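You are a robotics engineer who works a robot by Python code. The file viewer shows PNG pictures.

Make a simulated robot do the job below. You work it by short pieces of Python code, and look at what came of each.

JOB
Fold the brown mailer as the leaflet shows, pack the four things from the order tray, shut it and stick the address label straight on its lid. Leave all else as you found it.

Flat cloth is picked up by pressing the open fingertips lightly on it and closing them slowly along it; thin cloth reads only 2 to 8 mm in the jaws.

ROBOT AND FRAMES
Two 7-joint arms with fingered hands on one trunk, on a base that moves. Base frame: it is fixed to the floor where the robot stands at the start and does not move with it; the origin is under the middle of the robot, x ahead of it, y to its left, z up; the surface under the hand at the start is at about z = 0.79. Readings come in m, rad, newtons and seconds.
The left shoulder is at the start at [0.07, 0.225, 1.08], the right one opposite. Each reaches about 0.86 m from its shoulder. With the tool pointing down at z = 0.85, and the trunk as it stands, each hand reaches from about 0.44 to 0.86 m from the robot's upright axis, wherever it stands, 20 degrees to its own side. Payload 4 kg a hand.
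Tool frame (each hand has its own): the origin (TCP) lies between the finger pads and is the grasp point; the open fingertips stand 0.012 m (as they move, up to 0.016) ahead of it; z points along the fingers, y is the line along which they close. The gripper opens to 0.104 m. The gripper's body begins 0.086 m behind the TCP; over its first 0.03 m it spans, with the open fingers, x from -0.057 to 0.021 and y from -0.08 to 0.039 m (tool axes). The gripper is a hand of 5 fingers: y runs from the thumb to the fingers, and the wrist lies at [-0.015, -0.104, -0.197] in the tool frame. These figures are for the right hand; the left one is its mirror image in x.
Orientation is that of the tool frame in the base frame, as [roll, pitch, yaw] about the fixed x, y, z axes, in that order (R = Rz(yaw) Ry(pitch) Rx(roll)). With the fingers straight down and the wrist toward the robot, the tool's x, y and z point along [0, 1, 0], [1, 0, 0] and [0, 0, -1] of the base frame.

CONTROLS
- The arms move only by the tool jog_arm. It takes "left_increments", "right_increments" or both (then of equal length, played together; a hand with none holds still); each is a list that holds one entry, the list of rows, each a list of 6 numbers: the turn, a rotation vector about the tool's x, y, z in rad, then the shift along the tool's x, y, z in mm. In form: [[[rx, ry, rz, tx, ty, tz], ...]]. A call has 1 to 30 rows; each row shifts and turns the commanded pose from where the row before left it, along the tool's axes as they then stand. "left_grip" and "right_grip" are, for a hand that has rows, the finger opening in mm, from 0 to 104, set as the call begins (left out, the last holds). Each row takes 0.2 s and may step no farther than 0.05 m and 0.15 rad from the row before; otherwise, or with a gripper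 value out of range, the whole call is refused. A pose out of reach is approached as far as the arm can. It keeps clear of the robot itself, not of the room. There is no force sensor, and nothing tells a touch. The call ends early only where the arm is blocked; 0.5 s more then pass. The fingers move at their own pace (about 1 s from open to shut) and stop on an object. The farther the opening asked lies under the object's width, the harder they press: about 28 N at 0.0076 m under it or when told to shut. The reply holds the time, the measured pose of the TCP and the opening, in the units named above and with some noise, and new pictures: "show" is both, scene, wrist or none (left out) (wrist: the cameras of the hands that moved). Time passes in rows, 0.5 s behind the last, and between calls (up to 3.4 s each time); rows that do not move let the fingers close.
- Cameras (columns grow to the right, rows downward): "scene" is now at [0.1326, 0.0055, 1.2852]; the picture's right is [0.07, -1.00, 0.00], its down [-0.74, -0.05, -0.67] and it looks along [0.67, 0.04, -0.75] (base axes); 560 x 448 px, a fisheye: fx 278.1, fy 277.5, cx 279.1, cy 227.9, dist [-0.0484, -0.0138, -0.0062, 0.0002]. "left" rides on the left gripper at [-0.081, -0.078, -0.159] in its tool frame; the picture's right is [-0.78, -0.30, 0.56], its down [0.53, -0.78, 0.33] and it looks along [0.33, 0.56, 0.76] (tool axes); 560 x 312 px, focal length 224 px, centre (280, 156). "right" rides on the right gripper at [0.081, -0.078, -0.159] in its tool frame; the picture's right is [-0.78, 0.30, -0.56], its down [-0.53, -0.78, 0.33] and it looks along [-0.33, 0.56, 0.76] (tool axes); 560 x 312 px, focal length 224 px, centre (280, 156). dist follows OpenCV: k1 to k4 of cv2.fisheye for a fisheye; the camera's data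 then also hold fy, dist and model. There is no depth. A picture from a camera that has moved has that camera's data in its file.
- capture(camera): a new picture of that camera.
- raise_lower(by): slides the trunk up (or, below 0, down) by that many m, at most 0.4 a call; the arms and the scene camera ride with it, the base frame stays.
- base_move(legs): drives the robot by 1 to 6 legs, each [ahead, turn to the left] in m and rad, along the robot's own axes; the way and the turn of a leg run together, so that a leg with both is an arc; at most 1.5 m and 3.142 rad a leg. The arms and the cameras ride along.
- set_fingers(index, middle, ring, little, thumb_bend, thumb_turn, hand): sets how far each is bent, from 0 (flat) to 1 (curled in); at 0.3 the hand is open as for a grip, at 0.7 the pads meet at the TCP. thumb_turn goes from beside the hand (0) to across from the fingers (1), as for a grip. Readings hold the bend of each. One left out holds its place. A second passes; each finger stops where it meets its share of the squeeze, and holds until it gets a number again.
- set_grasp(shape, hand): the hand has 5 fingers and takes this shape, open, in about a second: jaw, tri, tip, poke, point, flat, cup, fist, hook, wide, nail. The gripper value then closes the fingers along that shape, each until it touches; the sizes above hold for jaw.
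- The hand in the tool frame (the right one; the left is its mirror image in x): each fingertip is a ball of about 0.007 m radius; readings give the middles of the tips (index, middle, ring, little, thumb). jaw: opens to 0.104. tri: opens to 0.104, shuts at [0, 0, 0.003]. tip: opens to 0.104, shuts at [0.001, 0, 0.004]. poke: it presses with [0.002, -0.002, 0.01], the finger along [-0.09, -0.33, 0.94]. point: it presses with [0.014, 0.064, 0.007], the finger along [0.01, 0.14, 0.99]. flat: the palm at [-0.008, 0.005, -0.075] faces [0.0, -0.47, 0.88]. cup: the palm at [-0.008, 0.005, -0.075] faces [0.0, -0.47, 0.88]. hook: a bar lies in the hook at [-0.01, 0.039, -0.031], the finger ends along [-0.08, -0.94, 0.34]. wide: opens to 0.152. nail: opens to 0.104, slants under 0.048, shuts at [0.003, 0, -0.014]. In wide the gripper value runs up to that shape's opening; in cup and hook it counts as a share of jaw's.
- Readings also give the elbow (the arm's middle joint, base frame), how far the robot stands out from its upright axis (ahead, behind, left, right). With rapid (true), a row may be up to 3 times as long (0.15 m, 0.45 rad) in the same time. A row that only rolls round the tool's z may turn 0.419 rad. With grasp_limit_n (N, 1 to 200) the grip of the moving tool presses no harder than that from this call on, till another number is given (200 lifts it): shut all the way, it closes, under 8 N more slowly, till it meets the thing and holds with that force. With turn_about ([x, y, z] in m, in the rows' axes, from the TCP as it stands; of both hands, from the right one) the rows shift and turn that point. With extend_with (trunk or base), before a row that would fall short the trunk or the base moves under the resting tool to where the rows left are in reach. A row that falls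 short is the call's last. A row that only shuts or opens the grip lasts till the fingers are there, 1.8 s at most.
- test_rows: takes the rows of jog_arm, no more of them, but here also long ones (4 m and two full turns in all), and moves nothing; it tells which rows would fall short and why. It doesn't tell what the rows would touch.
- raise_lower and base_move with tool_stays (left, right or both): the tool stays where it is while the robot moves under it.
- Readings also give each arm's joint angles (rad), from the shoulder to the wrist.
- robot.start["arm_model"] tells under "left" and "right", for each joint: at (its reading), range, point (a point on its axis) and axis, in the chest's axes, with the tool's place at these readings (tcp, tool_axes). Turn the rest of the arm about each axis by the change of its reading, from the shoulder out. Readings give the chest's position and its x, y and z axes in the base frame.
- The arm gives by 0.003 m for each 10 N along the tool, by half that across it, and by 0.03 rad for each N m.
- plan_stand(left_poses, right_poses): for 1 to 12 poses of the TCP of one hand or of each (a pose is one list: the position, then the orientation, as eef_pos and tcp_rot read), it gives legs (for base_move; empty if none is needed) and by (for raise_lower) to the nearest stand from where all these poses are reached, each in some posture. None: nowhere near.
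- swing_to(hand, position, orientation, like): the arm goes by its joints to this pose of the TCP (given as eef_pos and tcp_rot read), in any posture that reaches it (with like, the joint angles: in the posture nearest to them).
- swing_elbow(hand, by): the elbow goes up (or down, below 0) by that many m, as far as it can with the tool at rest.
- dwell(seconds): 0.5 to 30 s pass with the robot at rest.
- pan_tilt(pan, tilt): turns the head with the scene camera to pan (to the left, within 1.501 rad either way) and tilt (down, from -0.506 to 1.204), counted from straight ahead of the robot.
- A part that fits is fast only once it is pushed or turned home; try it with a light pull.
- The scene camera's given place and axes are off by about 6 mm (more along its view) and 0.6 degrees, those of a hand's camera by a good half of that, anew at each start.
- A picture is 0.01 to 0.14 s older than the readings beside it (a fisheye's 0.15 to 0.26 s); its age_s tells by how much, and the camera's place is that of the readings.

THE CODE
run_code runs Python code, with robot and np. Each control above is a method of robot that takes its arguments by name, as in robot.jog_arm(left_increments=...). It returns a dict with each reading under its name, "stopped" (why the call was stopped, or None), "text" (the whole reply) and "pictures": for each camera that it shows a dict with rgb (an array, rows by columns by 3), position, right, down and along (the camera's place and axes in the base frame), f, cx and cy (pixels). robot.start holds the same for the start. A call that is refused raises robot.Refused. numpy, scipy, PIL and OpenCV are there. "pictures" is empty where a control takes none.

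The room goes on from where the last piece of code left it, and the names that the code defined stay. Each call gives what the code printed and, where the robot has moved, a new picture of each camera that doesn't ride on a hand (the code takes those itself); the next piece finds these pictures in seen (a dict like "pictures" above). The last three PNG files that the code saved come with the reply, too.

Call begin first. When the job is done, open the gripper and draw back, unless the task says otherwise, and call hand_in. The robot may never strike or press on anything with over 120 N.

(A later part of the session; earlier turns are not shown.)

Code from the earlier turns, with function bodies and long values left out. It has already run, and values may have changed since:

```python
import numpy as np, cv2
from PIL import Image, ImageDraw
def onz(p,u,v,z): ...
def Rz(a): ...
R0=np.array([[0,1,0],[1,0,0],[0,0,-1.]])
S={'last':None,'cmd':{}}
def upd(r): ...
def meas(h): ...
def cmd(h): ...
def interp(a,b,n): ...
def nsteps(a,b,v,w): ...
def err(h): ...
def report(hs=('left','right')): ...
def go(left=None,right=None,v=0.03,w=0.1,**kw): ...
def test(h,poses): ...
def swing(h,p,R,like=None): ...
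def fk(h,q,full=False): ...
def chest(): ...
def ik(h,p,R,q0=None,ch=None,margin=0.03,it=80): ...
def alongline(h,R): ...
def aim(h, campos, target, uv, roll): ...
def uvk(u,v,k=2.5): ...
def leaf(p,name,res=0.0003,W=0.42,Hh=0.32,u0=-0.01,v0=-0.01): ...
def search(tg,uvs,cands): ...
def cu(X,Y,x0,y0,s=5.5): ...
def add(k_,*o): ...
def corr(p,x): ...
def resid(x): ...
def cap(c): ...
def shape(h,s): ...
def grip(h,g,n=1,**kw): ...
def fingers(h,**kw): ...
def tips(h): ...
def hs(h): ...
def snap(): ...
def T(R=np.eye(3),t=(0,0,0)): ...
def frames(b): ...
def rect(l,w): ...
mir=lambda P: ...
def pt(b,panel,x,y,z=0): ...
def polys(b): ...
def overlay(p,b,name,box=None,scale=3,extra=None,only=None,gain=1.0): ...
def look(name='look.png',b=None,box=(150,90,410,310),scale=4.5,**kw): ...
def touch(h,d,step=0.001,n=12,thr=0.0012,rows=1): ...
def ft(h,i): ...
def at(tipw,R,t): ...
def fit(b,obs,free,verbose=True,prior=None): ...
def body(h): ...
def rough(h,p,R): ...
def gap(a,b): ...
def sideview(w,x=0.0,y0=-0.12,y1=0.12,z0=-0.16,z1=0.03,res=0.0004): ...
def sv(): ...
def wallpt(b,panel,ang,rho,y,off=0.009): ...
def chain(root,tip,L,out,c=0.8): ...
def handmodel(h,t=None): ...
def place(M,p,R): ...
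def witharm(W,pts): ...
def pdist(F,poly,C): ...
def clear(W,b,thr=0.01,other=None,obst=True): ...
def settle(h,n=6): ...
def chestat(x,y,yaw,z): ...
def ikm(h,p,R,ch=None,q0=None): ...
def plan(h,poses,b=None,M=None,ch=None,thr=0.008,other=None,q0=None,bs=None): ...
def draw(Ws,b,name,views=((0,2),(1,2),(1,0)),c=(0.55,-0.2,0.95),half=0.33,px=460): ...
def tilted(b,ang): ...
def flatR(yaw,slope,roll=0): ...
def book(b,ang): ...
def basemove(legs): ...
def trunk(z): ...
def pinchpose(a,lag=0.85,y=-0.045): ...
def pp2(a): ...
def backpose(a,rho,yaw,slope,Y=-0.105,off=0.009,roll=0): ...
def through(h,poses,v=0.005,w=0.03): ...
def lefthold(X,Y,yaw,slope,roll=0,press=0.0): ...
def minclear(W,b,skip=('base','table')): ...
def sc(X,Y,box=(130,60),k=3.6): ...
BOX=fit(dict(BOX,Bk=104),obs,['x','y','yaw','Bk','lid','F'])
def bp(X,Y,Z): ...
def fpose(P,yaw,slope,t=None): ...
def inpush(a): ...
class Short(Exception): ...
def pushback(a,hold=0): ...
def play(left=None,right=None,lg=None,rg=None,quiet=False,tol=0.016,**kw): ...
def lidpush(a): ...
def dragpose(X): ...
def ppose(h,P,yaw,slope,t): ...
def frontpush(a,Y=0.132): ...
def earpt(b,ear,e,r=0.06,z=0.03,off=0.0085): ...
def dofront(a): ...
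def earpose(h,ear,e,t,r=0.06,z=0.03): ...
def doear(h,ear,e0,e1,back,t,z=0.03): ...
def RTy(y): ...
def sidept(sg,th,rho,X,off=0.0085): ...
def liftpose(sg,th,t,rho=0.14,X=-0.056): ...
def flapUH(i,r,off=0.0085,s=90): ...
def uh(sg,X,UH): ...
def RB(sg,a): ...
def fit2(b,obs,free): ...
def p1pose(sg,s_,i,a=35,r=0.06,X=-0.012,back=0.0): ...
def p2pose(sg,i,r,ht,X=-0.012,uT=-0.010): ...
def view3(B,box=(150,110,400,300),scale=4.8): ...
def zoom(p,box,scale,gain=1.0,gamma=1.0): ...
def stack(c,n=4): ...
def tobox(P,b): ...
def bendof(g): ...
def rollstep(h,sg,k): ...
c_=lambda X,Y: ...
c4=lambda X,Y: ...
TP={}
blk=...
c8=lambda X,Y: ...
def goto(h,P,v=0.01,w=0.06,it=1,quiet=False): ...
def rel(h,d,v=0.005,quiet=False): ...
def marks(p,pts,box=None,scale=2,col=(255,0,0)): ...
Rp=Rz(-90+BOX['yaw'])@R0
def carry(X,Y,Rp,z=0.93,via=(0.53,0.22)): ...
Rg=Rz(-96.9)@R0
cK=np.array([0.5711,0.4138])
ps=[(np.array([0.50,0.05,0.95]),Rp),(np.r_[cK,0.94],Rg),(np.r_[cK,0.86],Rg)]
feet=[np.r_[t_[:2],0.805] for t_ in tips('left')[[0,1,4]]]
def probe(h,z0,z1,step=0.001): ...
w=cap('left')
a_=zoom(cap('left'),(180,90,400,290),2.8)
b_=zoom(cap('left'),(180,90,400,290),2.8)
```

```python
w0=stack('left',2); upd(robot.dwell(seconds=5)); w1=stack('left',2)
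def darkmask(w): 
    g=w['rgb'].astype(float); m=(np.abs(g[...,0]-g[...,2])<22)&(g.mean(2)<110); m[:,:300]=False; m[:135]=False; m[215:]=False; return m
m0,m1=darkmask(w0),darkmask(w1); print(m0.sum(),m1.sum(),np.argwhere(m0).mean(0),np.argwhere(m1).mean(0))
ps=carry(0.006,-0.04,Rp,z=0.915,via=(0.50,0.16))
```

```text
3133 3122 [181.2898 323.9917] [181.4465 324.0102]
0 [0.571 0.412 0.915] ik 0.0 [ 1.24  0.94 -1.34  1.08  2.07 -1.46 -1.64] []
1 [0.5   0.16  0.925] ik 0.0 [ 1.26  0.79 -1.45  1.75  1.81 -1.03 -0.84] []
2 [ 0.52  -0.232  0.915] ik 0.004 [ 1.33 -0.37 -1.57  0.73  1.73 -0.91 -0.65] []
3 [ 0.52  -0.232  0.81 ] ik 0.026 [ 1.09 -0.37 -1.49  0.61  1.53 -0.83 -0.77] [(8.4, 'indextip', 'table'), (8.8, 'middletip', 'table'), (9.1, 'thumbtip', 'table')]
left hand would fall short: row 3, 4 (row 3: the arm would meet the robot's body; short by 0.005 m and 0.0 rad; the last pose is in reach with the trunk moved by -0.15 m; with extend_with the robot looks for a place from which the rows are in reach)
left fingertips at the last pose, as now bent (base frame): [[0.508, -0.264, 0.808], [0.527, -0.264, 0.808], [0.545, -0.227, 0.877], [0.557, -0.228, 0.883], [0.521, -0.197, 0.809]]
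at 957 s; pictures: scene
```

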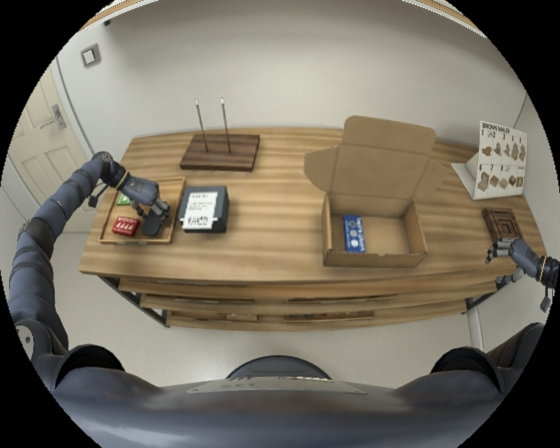

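```python
p,R=cmd('left')
play(left=through('left',[(np.r_[p[:2],0.90],R),(np.array([0.46,0.36,0.905]),R),(np.array([0.47,0.12,0.915]),Rz(-80)@R0)],v=0.012,w=0.04))
w1=cap('left'); print(darkmask(w1).sum(),S['last']['left_gripper_width'])
basemove([[0,-0.25]]); report()
tgt=bp(0.006,-0.04,0); ps=[(np.r_[tgt[:2],0.915],Rp),(np.r_[tgt[:2],0.81],Rp)]
print(test('left',ps)); w=cap('left'); Image.fromarray(zoom(w,(140,40,460,312),2.5)).save('w.png')
```

```text
left p [0.4702 0.1225 0.9179] err mm [0.2 2.5 2.9] deg [-0.  -0.2 -0.1] w 0.0506 q [ 1.21  0.79 -1.47  1.95  1.47 -0.89 -0.32]
7094 0.0506
base None [0.0193, 0.0561, -0.25] [0.0215, 0.0546, 1.222]
left p [0.4709 0.0088 0.9169] err mm [0. 0. 0.] deg [0. 0. 0.] w 0.0508 q [ 1.21  0.79 -1.47  1.95  1.47 -0.89 -0.32]
right p [ 0.195  -0.5126  0.9606] err mm [0. 0. 0.] deg [0. 0. 0.] w 0.0462 q [ 1.46  2.12 -1.84  1.87  2.51 -0.79 -1.43]
every row is in reach
left fingertips at the last pose, as now bent (base frame): [[0.51, -0.265, 0.808], [0.528, -0.266, 0.808], [0.545, -0.229, 0.876], [0.557, -0.23, 0.882], [0.523, -0.199, 0.808]]
at 968 s; pictures: scene, w.png
```

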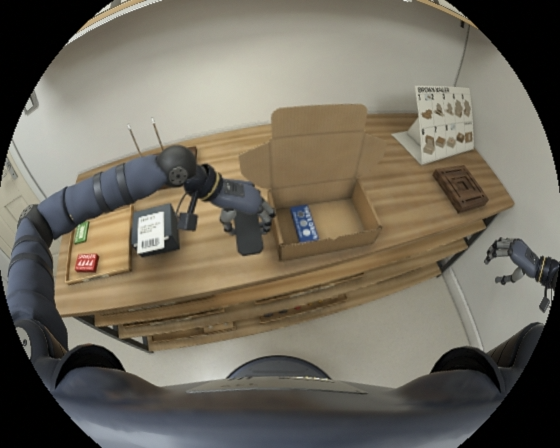

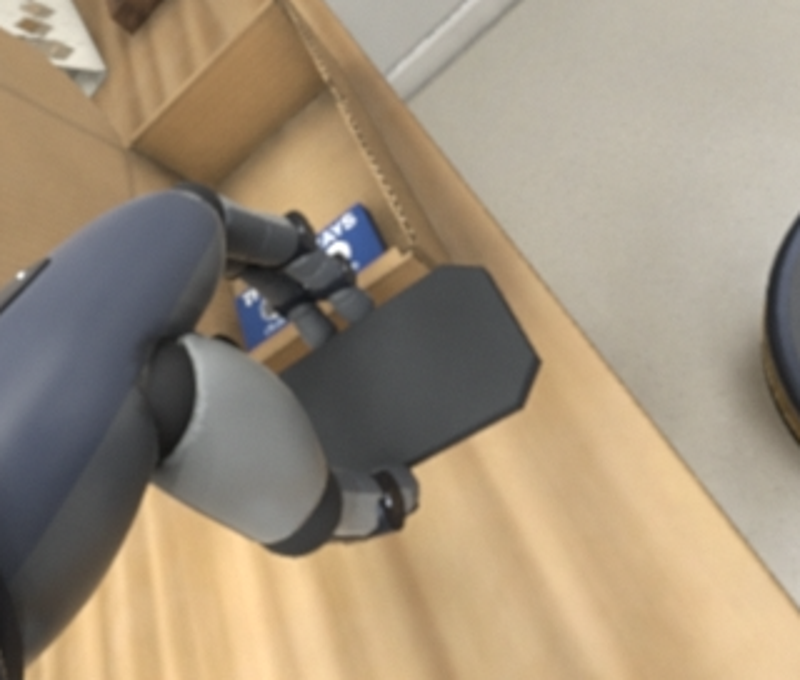

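```python
play(left=through('left',ps[:1],v=0.012,w=0.04))
goto('left',(np.r_[tgt[:2],0.825],Rp),v=0.008)
zt=probe('left',0.809,0.8025)
rel('left',[0,0,0.0015],quiet=True)
a_=zoom(cap('left'),(140,40,460,312),2)
grip('left',66,1)
rel('left',[0,0,0.03],v=0.006,quiet=True); b_=zoom(cap('left'),(140,40,460,312),2)
rel('left',[0,0,0.10],v=0.015)
Image.fromarray(np.hstack([a_,b_])).save('w.png'); overlay(cap('scene'),BOX,'look.png',(220,95,420,275),5.5)
```

```text
left p [ 0.52   -0.234   0.9163] err mm [ 0.1 -1.6  1.3] deg [-0.1  0.  -0. ] w 0.0508 q [ 1.28  0.03 -1.46  1.13  1.48 -0.92 -0.36]
left at [ 0.519  -0.2316  0.8248] miss mm [-0.9  0.8 -0.2]
[(np.float64(0.8072), np.float64(0.1)), (np.float64(0.8069), np.float64(0.8)), (np.float64(0.8072), np.float64(2.1)), (np.float64(0.8053), np.float64(1.2)), (np.float64(0.8052), np.float64(2.1)), (np.float64(0.8052), np.float64(3.1))]
left p [ 0.5185 -0.2336  0.9349] err mm [-0.5 -1.8  2.2] deg [-0.2 -0.2  0. ] w 0.0678 q [ 1.31  0.04 -1.44  1.16  1.48 -0.95 -0.33]
at 985 s; pictures: scene, w.png, look.png
```

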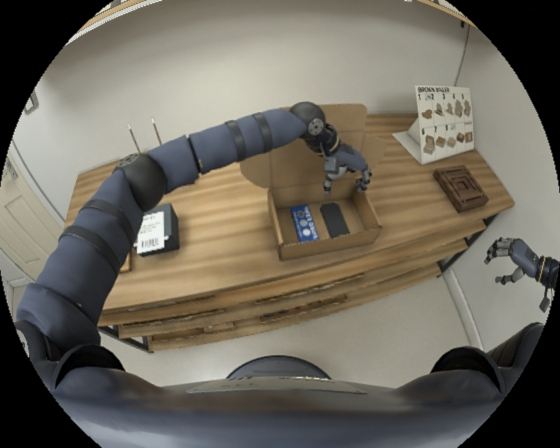

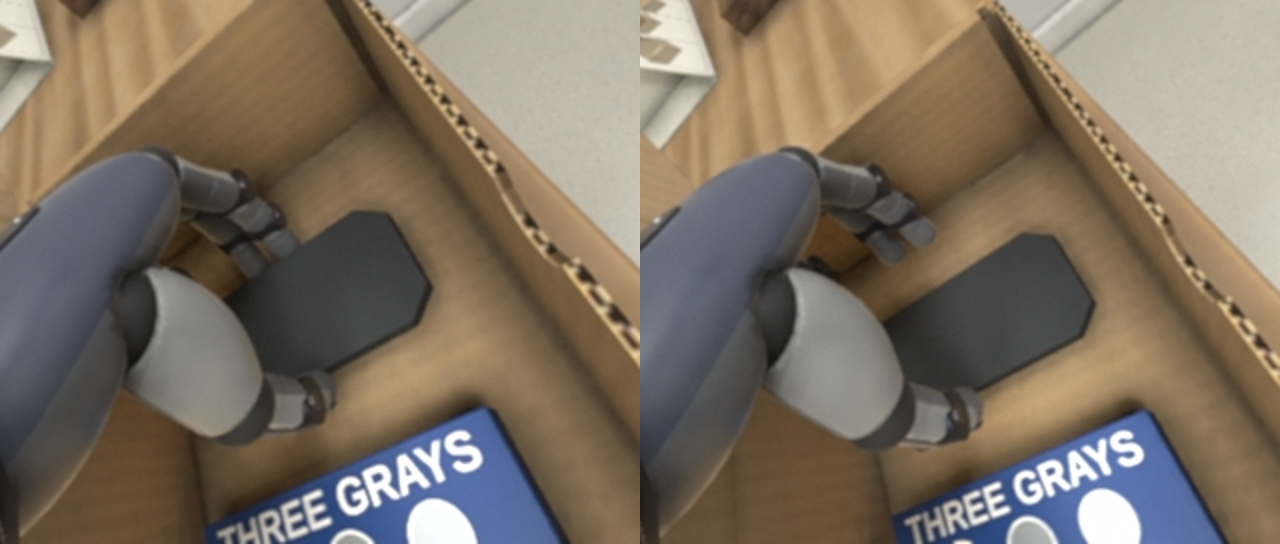

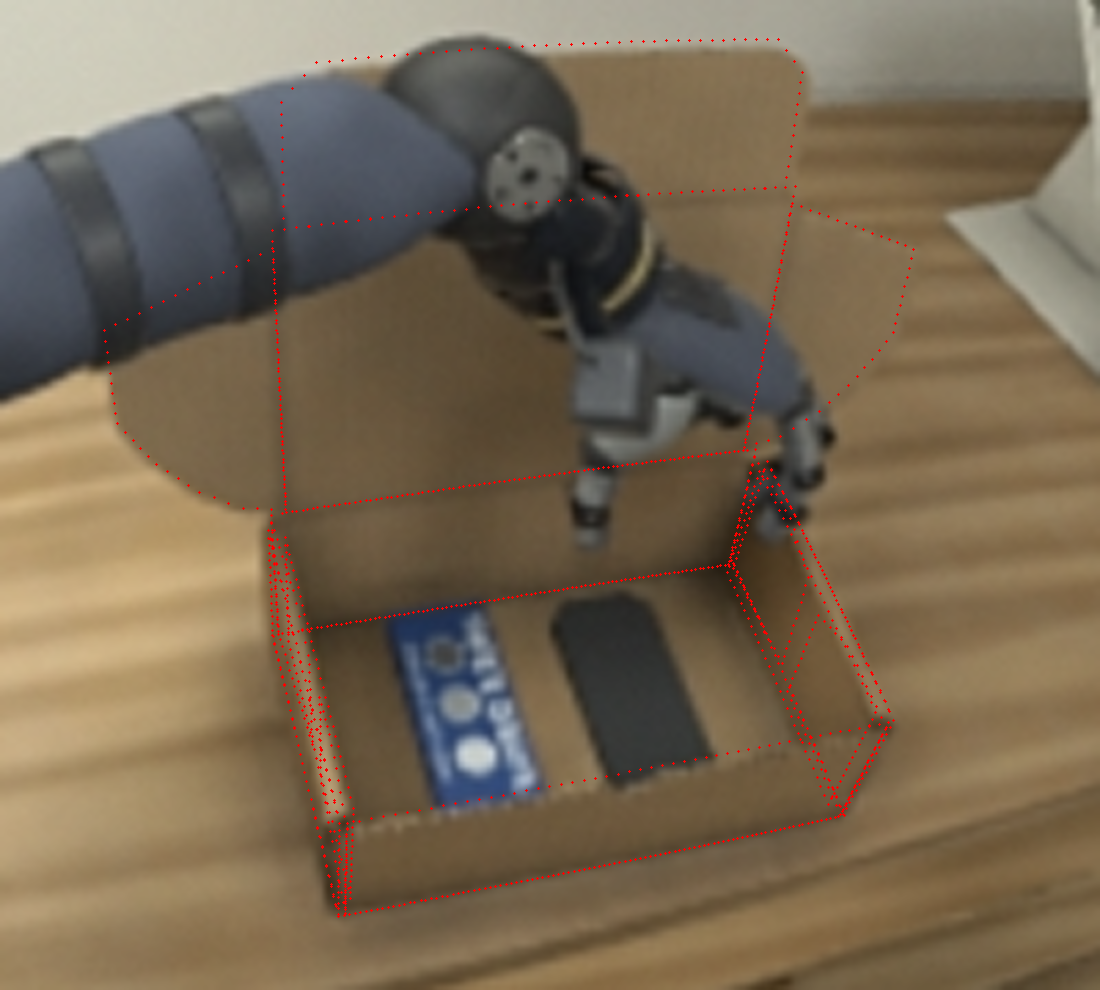

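```python
Rg=Rz(-100.1)@R0; cR=np.array([0.5497,0.5184])
ps=[(np.array([0.49,0.05,0.95]),Rp),(np.r_[cR,0.94],Rg),(np.r_[cR,0.86],Rg)]
plan('left',ps+[(np.r_[cR,0.81],Rg)],thr=0.012); print(test('left',ps+[(np.r_[cR,0.807],Rg)]))
play(left=through('left',ps,v=0.025,w=0.07),lg=98)
goto('left',(np.r_[cR,0.835],Rg),v=0.008)
w=cap('left'); print(np.round(tips('left')[[0,1,4]],4))
feet=[np.r_[t_[:2],0.808] for t_ in tips('left')[[0,1,4]]]
Image.fromarray(marks(w,feet+[TP[k] for k in ('red_FL','red_FR','red_NR','red_NL')],(140,40,460,312),3.6)).save('w.png')
```

```text
0 [0.49 0.05 0.95] ik 0.0 [ 1.24  0.92 -1.4   1.98  1.59 -0.95 -0.4 ] []
1 [0.55  0.518 0.94 ] ik 0.0 [ 1.11  1.43 -1.31  1.04  2.22 -1.61 -1.95] []
2 [0.55  0.518 0.86 ] ik 0.0 [ 0.98  1.33 -1.37  0.91  2.29 -1.48 -2.1 ] []
3 [0.55  0.518 0.81 ] ik 0.0 [ 0.91  1.23 -1.4   0.77  2.34 -1.44 -2.2 ] [(7.9, 'middletip', 'table'), (8.8, 'thumbtip', 'table'), (9.1, 'indextip', 'table')]
every row is in reach
left fingertips at the last pose, as now bent (base frame): [[0.534, 0.48, 0.803], [0.551, 0.476, 0.803], [0.576, 0.52, 0.862], [0.587, 0.52, 0.869], [0.557, 0.558, 0.804]]
left p [0.5511 0.5173 0.8607] err mm [ 1.4 -1.1  0.7] deg [ 0.  -0.1  0.1] w 0.0965 q [ 0.86  1.31 -1.19  0.91  2.23 -1.5  -2.08]
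left at [0.5499 0.519  0.8365] miss mm [0.2 0.6 1.5]
[[0.5317 0.4656 0.8325]
 [0.5492 0.4629 0.8327]
 [0.5594 0.5756 0.8345]]
at 995 s; pictures: scene, w.png
```

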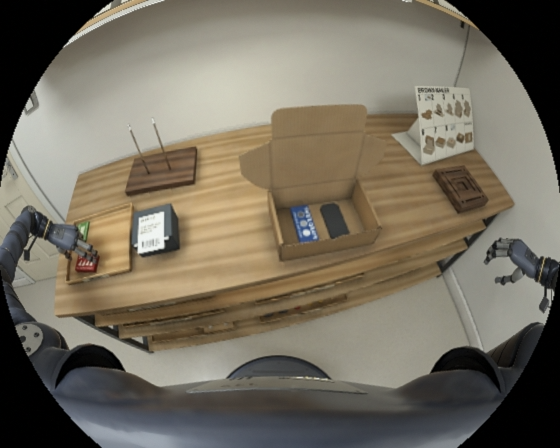

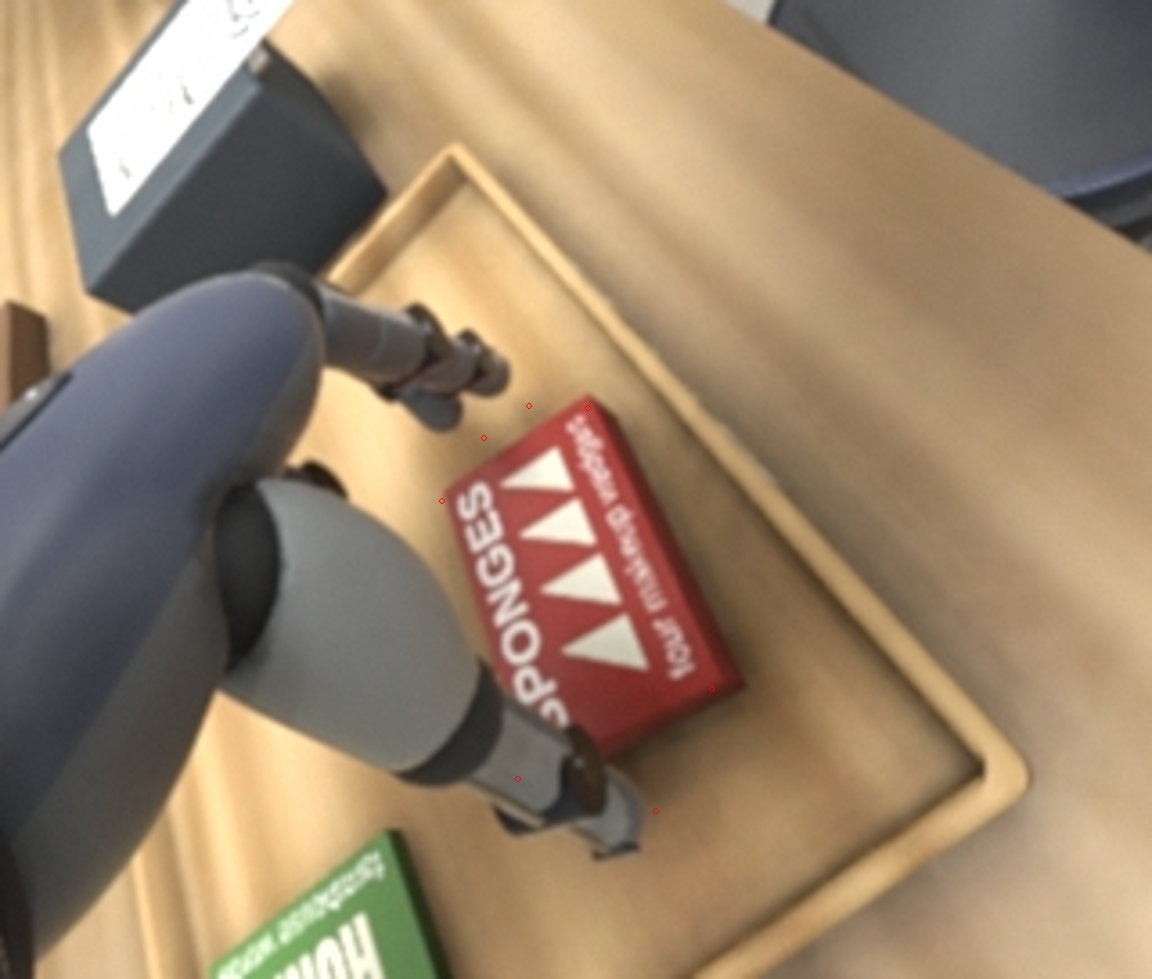

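```python
rel('left',[0,-0.002,0.811-meas('left')[0][2]],v=0.004)
grip('left',0,1,grasp_limit_n=10); upd(robot.dwell(seconds=0.5)); hs('left'); G=meas('left'); print(G[0])
rel('left',[0,0,0.025],v=0.005); a_=zoom(cap('left'),(140,40,460,312),2); print(S['last']['left_gripper_width'])
if S['last']['left_gripper_width']>0.07:
    p,R=cmd('left'); tgt=bp(0.012,0.040,0)
    ps=[(np.r_[p[:2],0.92],R),(np.array([0.47,0.33,0.925]),R),(np.array([0.48,0.08,0.925]),Rp),(np.r_[tgt[:2],0.92],Rp)]
    print(test('left',ps)); play(left=through('left',ps,v=0.015,w=0.05))
b_=zoom(cap('left'),(140,40,460,312),2); Image.fromarray(np.hstack([a_,b_])).save('w.png'); overlay(cap('scene'),BOX,'look.png',(220,95,420,275),5.5)
```

```text
left p [0.5499 0.5165 0.809 ] err mm [-0.4 -1.   0.2] deg [ 0.  -0.1  0.1] w 0.0965 q [ 0.79  1.21 -1.18  0.78  2.23 -1.46 -2.16]
tri 0.084 [0.39, 0.39, 0.99, 1.0, 0.37, 0.98] 
   [[-0.0084, 0.0469, 0.0043], [0.0091, 0.0471, 0.0045], [0.0242, -0.0077, -0.0613], [0.0358, -0.0086, -0.0677], [-0.0004, -0.0477, 0.004]]
[0.55   0.5164 0.8089]
left p [0.5515 0.5153 0.8344] err mm [ 1.2 -2.2  0.6] deg [ 0.  -0.2  0.1] w 0.084 q [ 0.81  1.26 -1.17  0.85  2.22 -1.48 -2.12]
0.084
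every row is in reach
left fingertips at the last pose, as now bent (base frame): [[0.52, -0.201, 0.918], [0.537, -0.202, 0.918], [0.556, -0.15, 0.988], [0.568, -0.151, 0.993], [0.533, -0.106, 0.918]]
left p [ 0.5323 -0.1563  0.9229] err mm [ 2.7 -3.5  2.9] deg [ 0.1 -0.1 -0.1] w 0.0813 q [ 1.19  0.26 -1.32  1.37  1.4  -1.02 -0.36]
at 1011 s; pictures: scene, w.png, look.png
```

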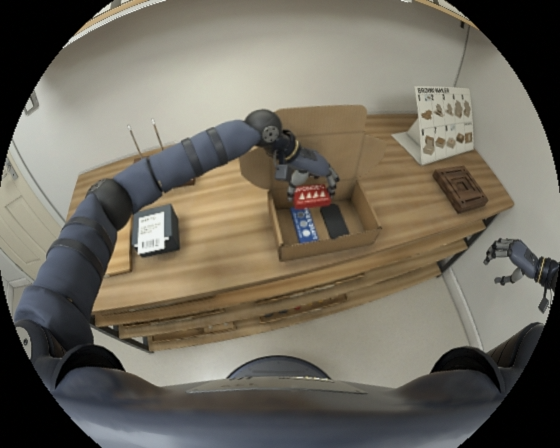

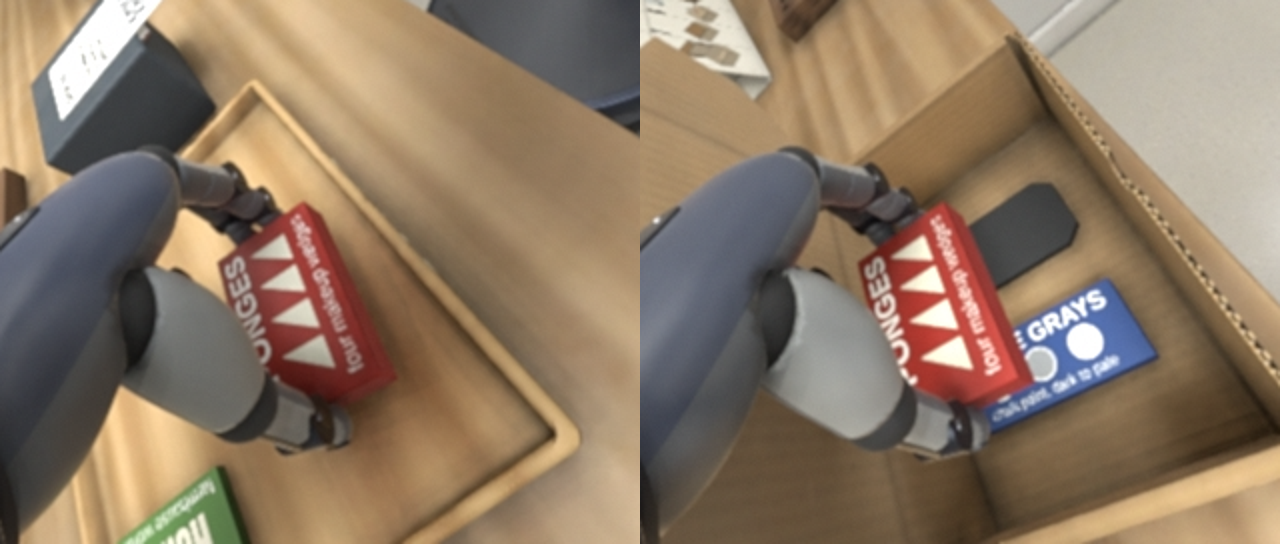

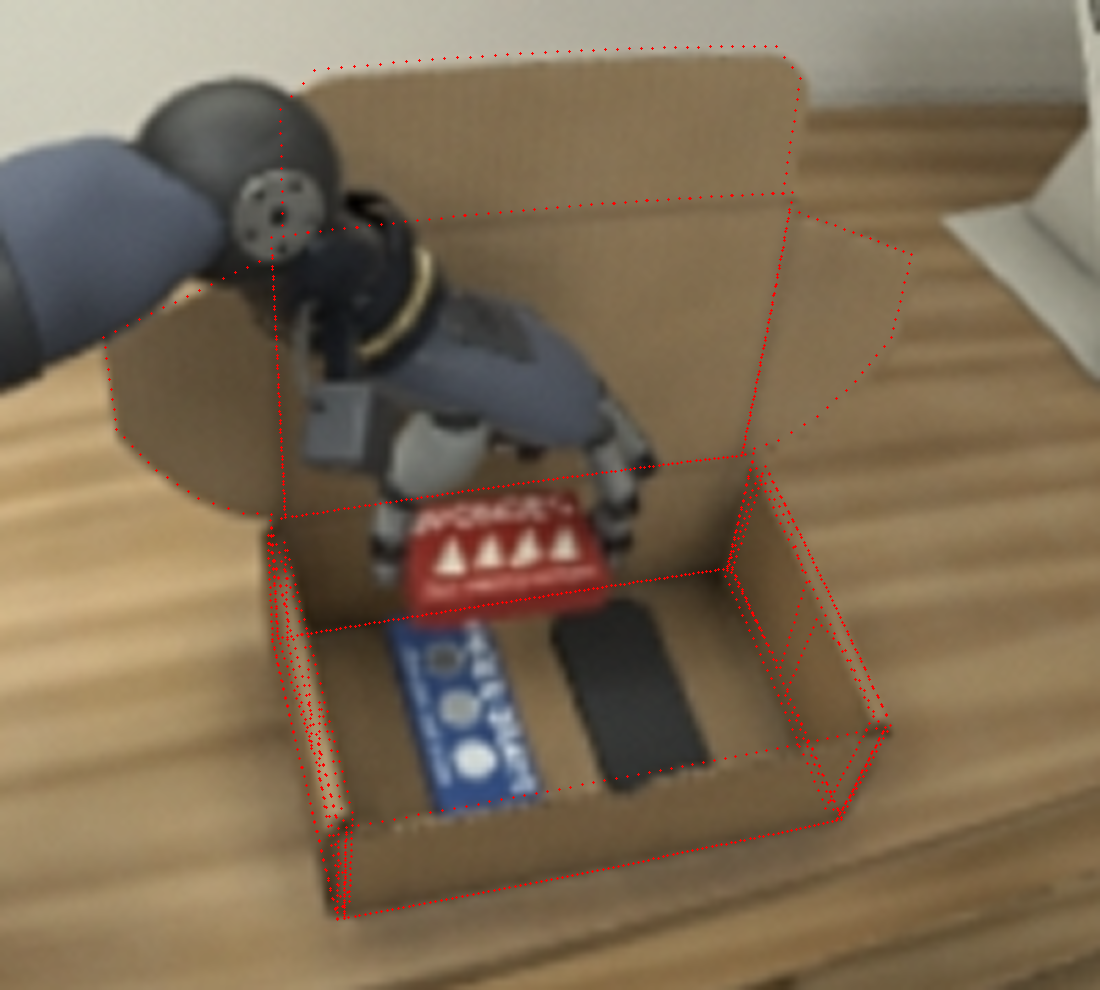

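```python
tgt=bp(0.008,0.044,0)
goto('left',(np.r_[tgt[:2],0.84],Rp),v=0.008)
zt=probe('left',0.825,0.817)
rel('left',[0,0,0.0015],quiet=True)
a_=zoom(cap('left'),(140,40,460,312),2)
grip('left',96,1)
rel('left',[0,0,0.03],v=0.006,quiet=True); b_=zoom(cap('left'),(140,40,460,312),2)
rel('left',[0,0,0.09],v=0.015)
Image.fromarray(np.hstack([a_,b_])).save('w.png'); overlay(cap('scene'),BOX,'look.png',(220,95,420,275),5.5)
```

```text
left at [ 0.5262 -0.1491  0.8396] miss mm [ 0.4 -0.5 -0.4]
[(np.float64(0.8263), np.float64(0.9)), (np.float64(0.8236), np.float64(-0.8)), (np.float64(0.822), np.float64(-1.4)), (np.float64(0.822), np.float64(-0.4)), (np.float64(0.8217), np.float64(0.3)), (np.float64(0.8219), np.float64(1.5)), (np.float64(0.8218), np.float64(2.4))]
left p [ 0.5248 -0.1478  0.9409] err mm [ 0.5 -0.5  3.9] deg [-0.1 -0.2 -0.1] w 0.096 q [ 1.23  0.29 -1.33  1.44  1.41 -1.04 -0.31]
at 1023 s; pictures: scene, w.png, look.png
```

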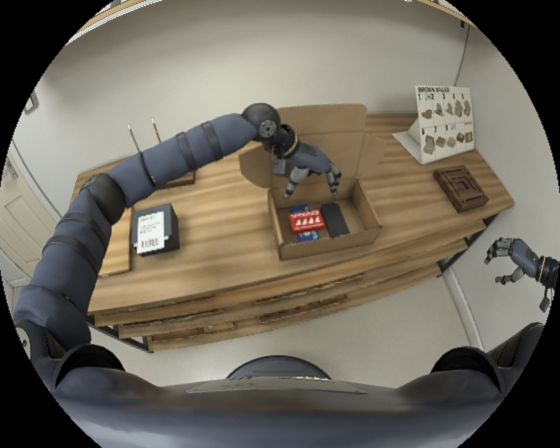

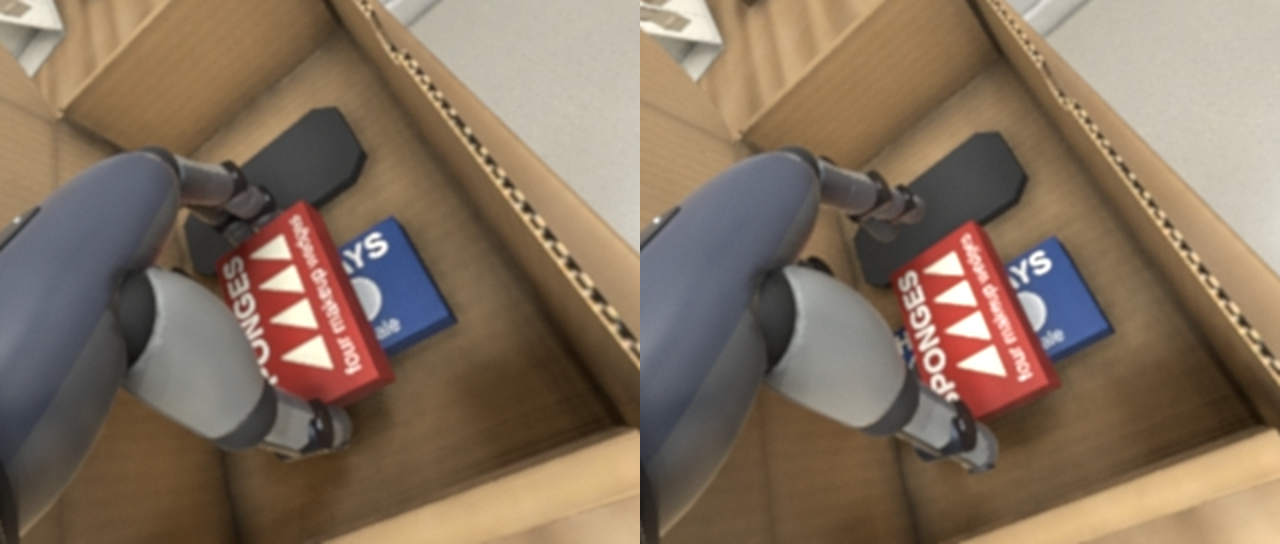

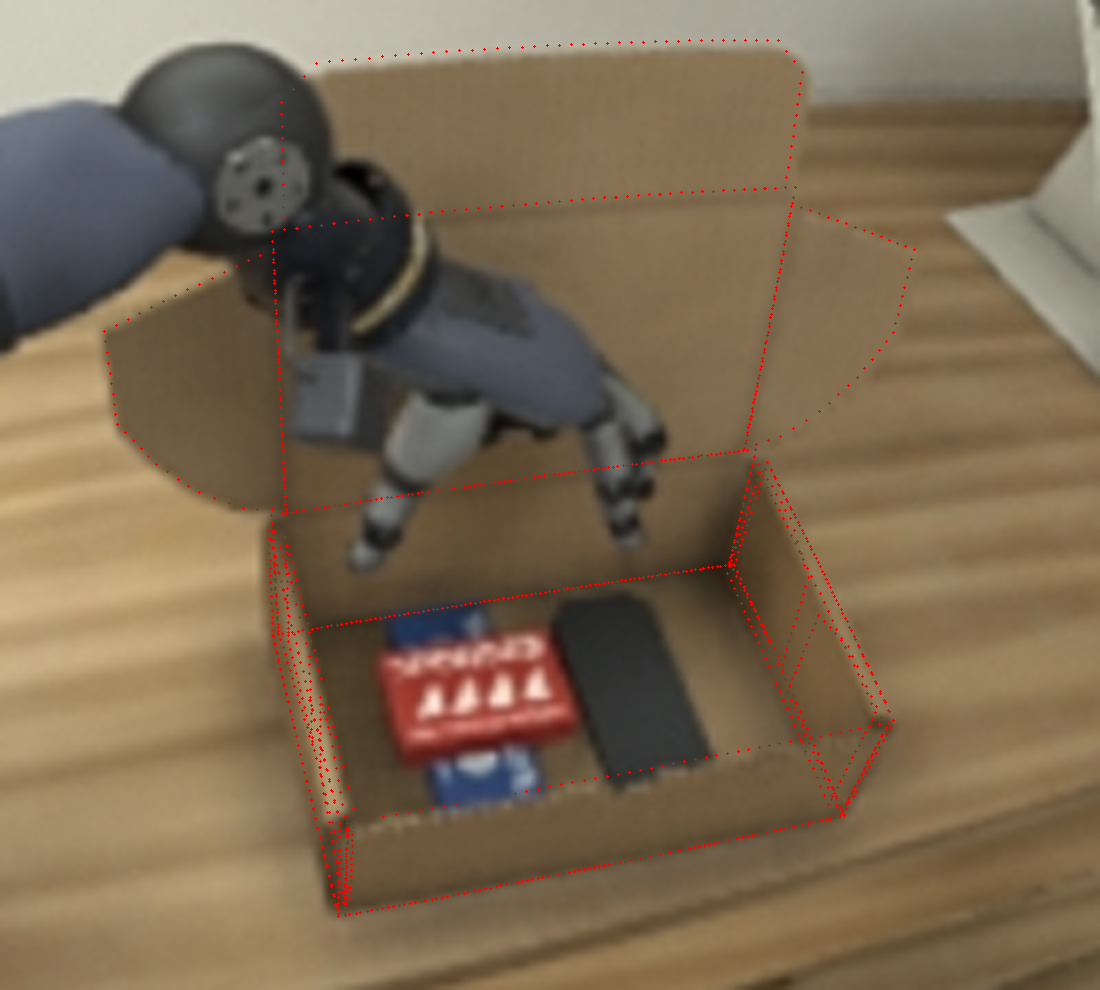

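```python
ps=[(np.array([0.49,0.05,0.95]),Rp),(np.array([0.56,0.42,0.94]),Rz(-20)@R0),(np.array([0.655,0.60,0.86]),Rz(10)@R0)]
plan('left',ps,thr=0.012); print(test('left',ps))
play(left=through('left',ps,v=0.025,w=0.08),lg=104)
tg=stack('left',3)
Image.fromarray(marks(tg,[TP[k] for k in ('grn_FL','grn_FR','grn_NR','grn_NL','tray_FL')],(200,40,460,280),4.4)).save('w.png')
```

```text
0 [0.49 0.05 0.95] ik 0.0 [ 1.13  0.89 -1.26  1.97  1.54 -1.03 -0.4 ] []
1 [0.56 0.42 0.94] ik 0.0 [ 0.9   1.74 -1.26  1.93  1.42 -0.56  0.2 ] []
2 [0.655 0.6   0.86 ] ik 0.0 [ 0.87  1.45 -1.32  1.18  1.53 -0.49  0.22] []
every row is in reach
left fingertips at the last pose, as now bent (base frame): [[0.71, 0.6, 0.857], [0.707, 0.616, 0.857], [0.643, 0.622, 0.917], [0.64, 0.633, 0.923], [0.6, 0.589, 0.858]]
left p [0.655  0.5996 0.8614] err mm [ 0.  -0.4  1.4] deg [-0.2  0.2 -0. ] w 0.1014 q [ 0.87  1.45 -1.32  1.17  1.55 -0.49  0.2 ]
at 1031 s; pictures: scene, w.png
```

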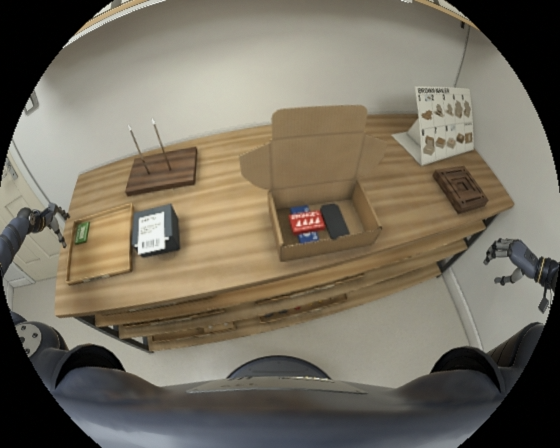

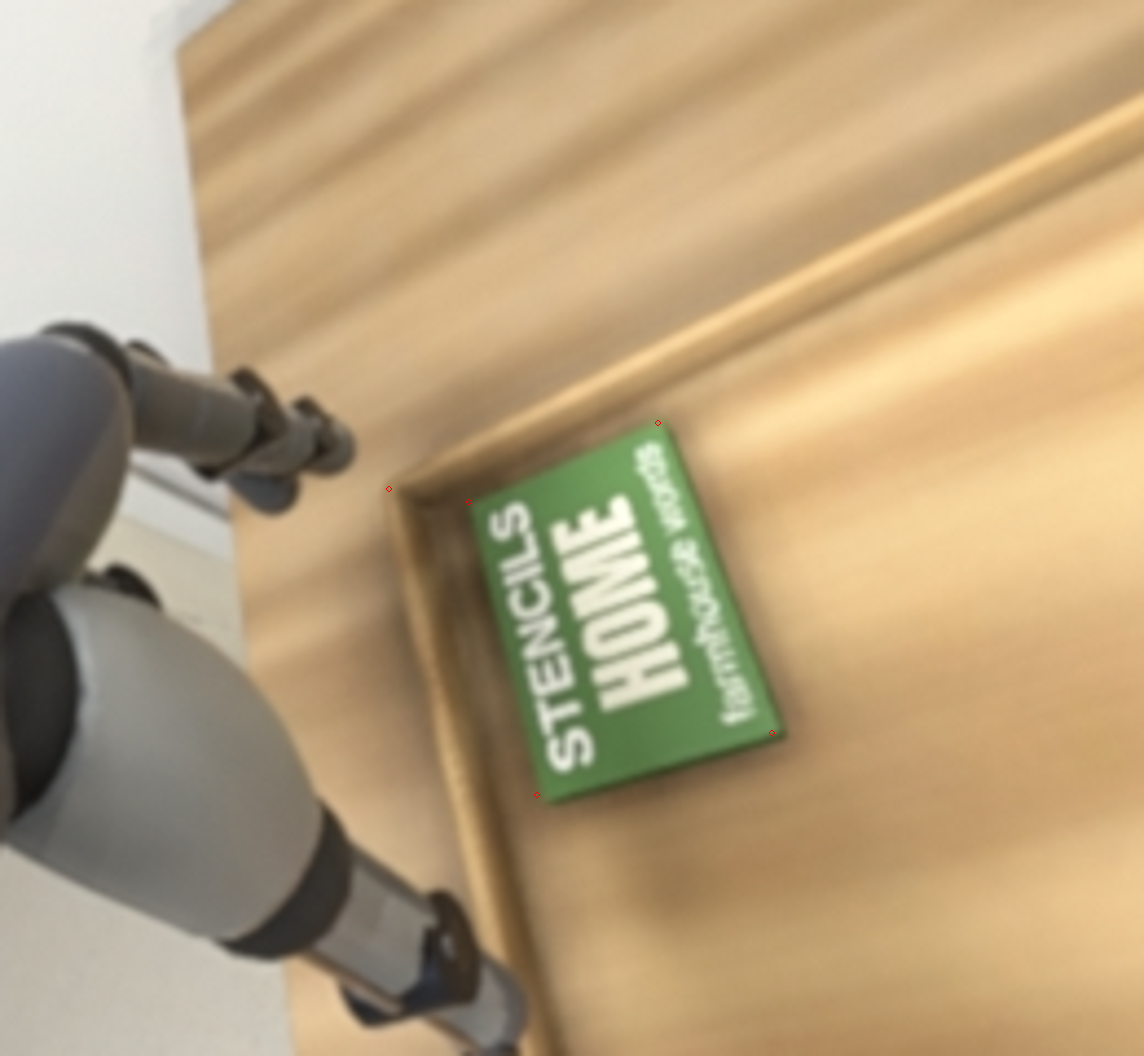

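```python
cG=np.array([0.677,0.5635]); Rg=Rz(0)@R0
play(left=through('left',[(np.r_[cG,0.85],Rg)],v=0.01),lg=26)
goto('left',(np.r_[cG,0.825],Rg),v=0.006)
zt=probe('left',0.819,0.811); print(np.round(tips('left')[[0,1,4]],4))
rel('left',[0,0,0.0008],quiet=True)
a_=zoom(cap('left'),(140,40,460,312),2)
rel('left',[-0.014,-0.014,0],v=0.002)
b_=zoom(cap('left'),(140,40,460,312),2); Image.fromarray(np.hstack([a_,b_])).save('w.png')
```

```text
left p [0.6786 0.5609 0.8517] err mm [ 1.6 -2.6  1.7] deg [-0.2  0.  -0.1] w 0.0295 q [ 0.86  1.36 -1.28  1.11  1.68 -0.51 -0.08]
left at [0.6754 0.5612 0.8236] miss mm [-1.6 -2.3 -1.4]
[(np.float64(0.8171), np.float64(-1.1)), (np.float64(0.8171), np.float64(-0.1)), (np.float64(0.8162), np.float64(0.0)), (np.float64(0.8174), np.float64(2.2)), (np.float64(0.8173), np.float64(3.1))]
[[0.6973 0.5521 0.8129]
 [0.6978 0.5701 0.8132]
 [0.6557 0.5615 0.814 ]]
left p [0.6629 0.5465 0.8171] err mm [ 0.8 -2.7  3.2] deg [-0.2  0.  -0.1] w 0.0249 q [ 0.79  1.35 -1.3   1.16  1.62 -0.41  0.02]
at 1040 s; pictures: scene, w.png
```

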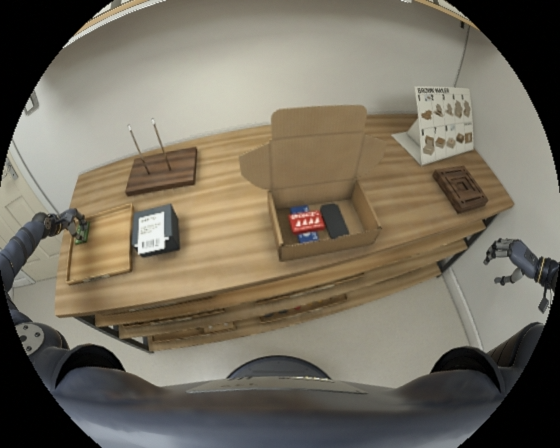

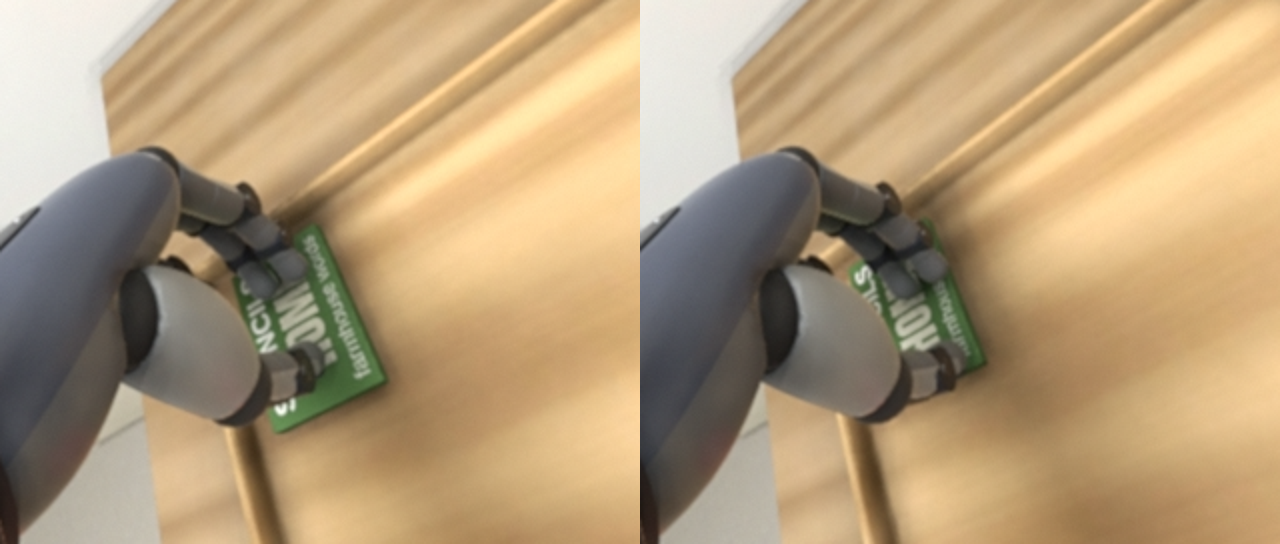

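```python
rel('left',[0,0,0.05],v=0.008)
c44=lambda X,Y: cu(X,Y,200,40,4.4)
for nm,q,z in (('pack L far',(470,503),0.8055),('pack L near',(544,798),0.8055),('pack R far',(662,422),0.8055),('pack R near',(778,733),0.8055),('rim in top',(412,510),0.813),('rim in top',(468,790),0.813),('rim foot',(440,512),0.799),('rim foot',(505,830),0.799),('rim foot',(562,1050),0.799),('far foot',(700,385),0.799),('far in top',(700,345),0.813)):
    print(nm,np.round(onz(tg,*c44(*q),z),4))
shape('left','point'); hs('left'); tpt=np.array(S['last']['left_fingertips'][0])
P=at([0.677,0.596,0.83],R0,tpt); print(test('left',[P])); goto('left',P,v=0.008)
print(np.round(tips('left'),4)); tg2=stack('left',3)
Image.fromarray(marks(tg2,[[0.677,0.596,0.81],[0.677,0.596,0.80],tips('left')[0]],(200,60,400,240),6)).save('w.png')
```

```text
left p [0.6622 0.5479 0.8644] err mm [ 0.1 -1.3  0.5] deg [-0.2 -0.1 -0.1] w 0.0253 q [ 0.84  1.44 -1.26  1.26  1.56 -0.5   0.08]
pack L far [0.7156 0.5903 0.8055]
pack L near [0.6374 0.5904 0.8055]
pack R far [0.7142 0.5372 0.8055]
pack R near [0.6366 0.5377 0.8055]
rim in top [0.7166 0.6038 0.813 ]
rim in top [0.6423 0.605  0.813 ]
rim foot [0.7206 0.6021 0.799 ]
rim foot [0.6343 0.6044 0.799 ]
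rim foot [0.5878 0.6029 0.799 ]
far foot [0.723  0.5266 0.799 ]
far in top [0.7247 0.522  0.813 ]
point 0.0 [0.25, 0.97, 0.96, 0.97, 1.0, 0.58] 
   [[-0.0137, 0.0668, -0.0021], [0.0095, -0.0083, -0.0525], [0.0251, -0.0098, -0.0561], [0.0379, -0.0103, -0.062], [-0.0185, 0.0342, -0.0263]]
every row is in reach
left fingertips at the last pose, as now bent (base frame): [[0.677, 0.594, 0.83], [0.602, 0.618, 0.881], [0.6, 0.633, 0.884], [0.599, 0.645, 0.89], [0.644, 0.59, 0.855]]
left at [0.6098 0.6095 0.8292] miss mm [-0.4 -0.2  1.3]
[[0.673  0.5955 0.8288]
 [0.6024 0.6199 0.8861]
 [0.5993 0.6346 0.8913]
 [0.5996 0.6464 0.8958]
 [0.6406 0.5918 0.8562]]
at 1047 s; pictures: scene, w.png
```

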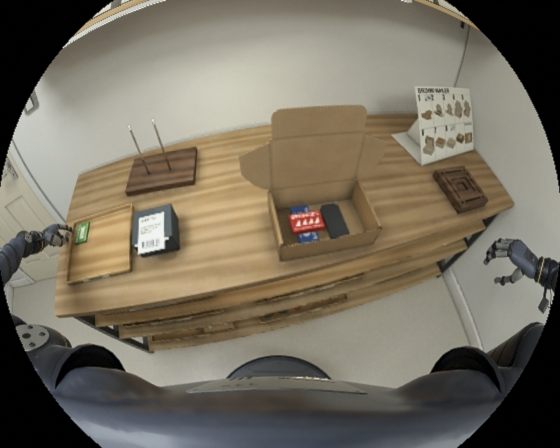

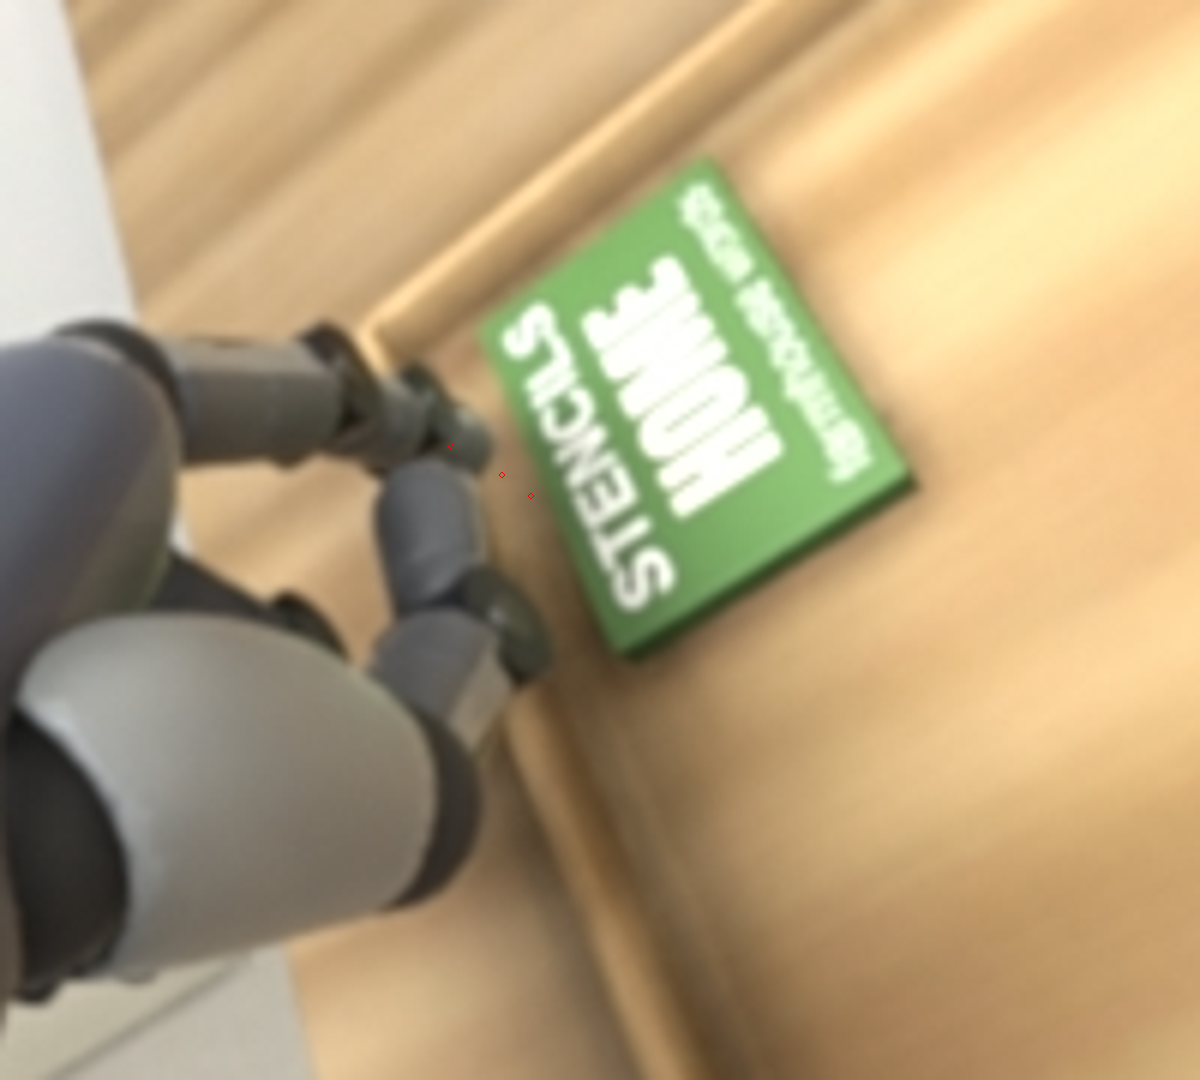

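```python
hs('left'); t0=tips('left')[0]; rel('left',[0.676-t0[0],0.5968-t0[1],0],v=0.003,quiet=True); print(tips('left')[0])
dz=meas('left')[0][2]-tips('left')[0][2]
zt=probe('left',0.815+dz,0.8075+dz); print(tips('left')[0]); hs('left')
a_=zoom(cap('left'),(200,60,400,240),3)
rel('left',[0,-0.012,0],v=0.002); print(tips('left')[0])
b_=zoom(cap('left'),(200,60,400,240),3); Image.fromarray(np.hstack([a_,b_])).save('w.png')
```

```text
point 0.0 [0.28, 1.0, 1.0, 1.0, 0.98, 0.87] 
   [[-0.0139, 0.0632, 0.0005], [0.0102, -0.0073, -0.0569], [0.0249, -0.0104, -0.0622], [0.0367, -0.0102, -0.0667], [-0.0177, 0.0309, -0.0269]]
[0.676  0.5972 0.8279]
[(np.float64(0.8153), np.float64(-0.9)), (np.float64(0.8146), np.float64(-0.6)), (np.float64(0.8135), np.float64(-0.7)), (np.float64(0.8135), np.float64(0.3)), (np.float64(0.8097), np.float64(-2.5)), (np.float64(0.8107), np.float64(-0.5)), (np.float64(0.8093), np.float64(-0.9)), (np.float64(0.8093), np.float64(0.1)), (np.float64(0.8081), np.float64(-0.1)), (np.float64(0.8077), np.float64(0.5))]
[0.6759 0.5958 0.8089]
point 0.0 [0.28, 1.0, 1.0, 1.0, 0.98, 0.87] 
   [[-0.0148, 0.0635, -0.0006], [0.0102, -0.0073, -0.0569], [0.0249, -0.0104, -0.0622], [0.0367, -0.0102, -0.0667], [-0.0177, 0.0309, -0.0269]]
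left p [0.6133 0.5985 0.8079] err mm [ 0.5 -2.3  1.8] deg [-0.3 -0.7  0.1] w 0.0 q [ 0.63  1.46 -1.29  1.16  2.06 -0.3  -0.37]
[0.6755 0.5843 0.8087]
at 1056 s; pictures: scene, w.png
```

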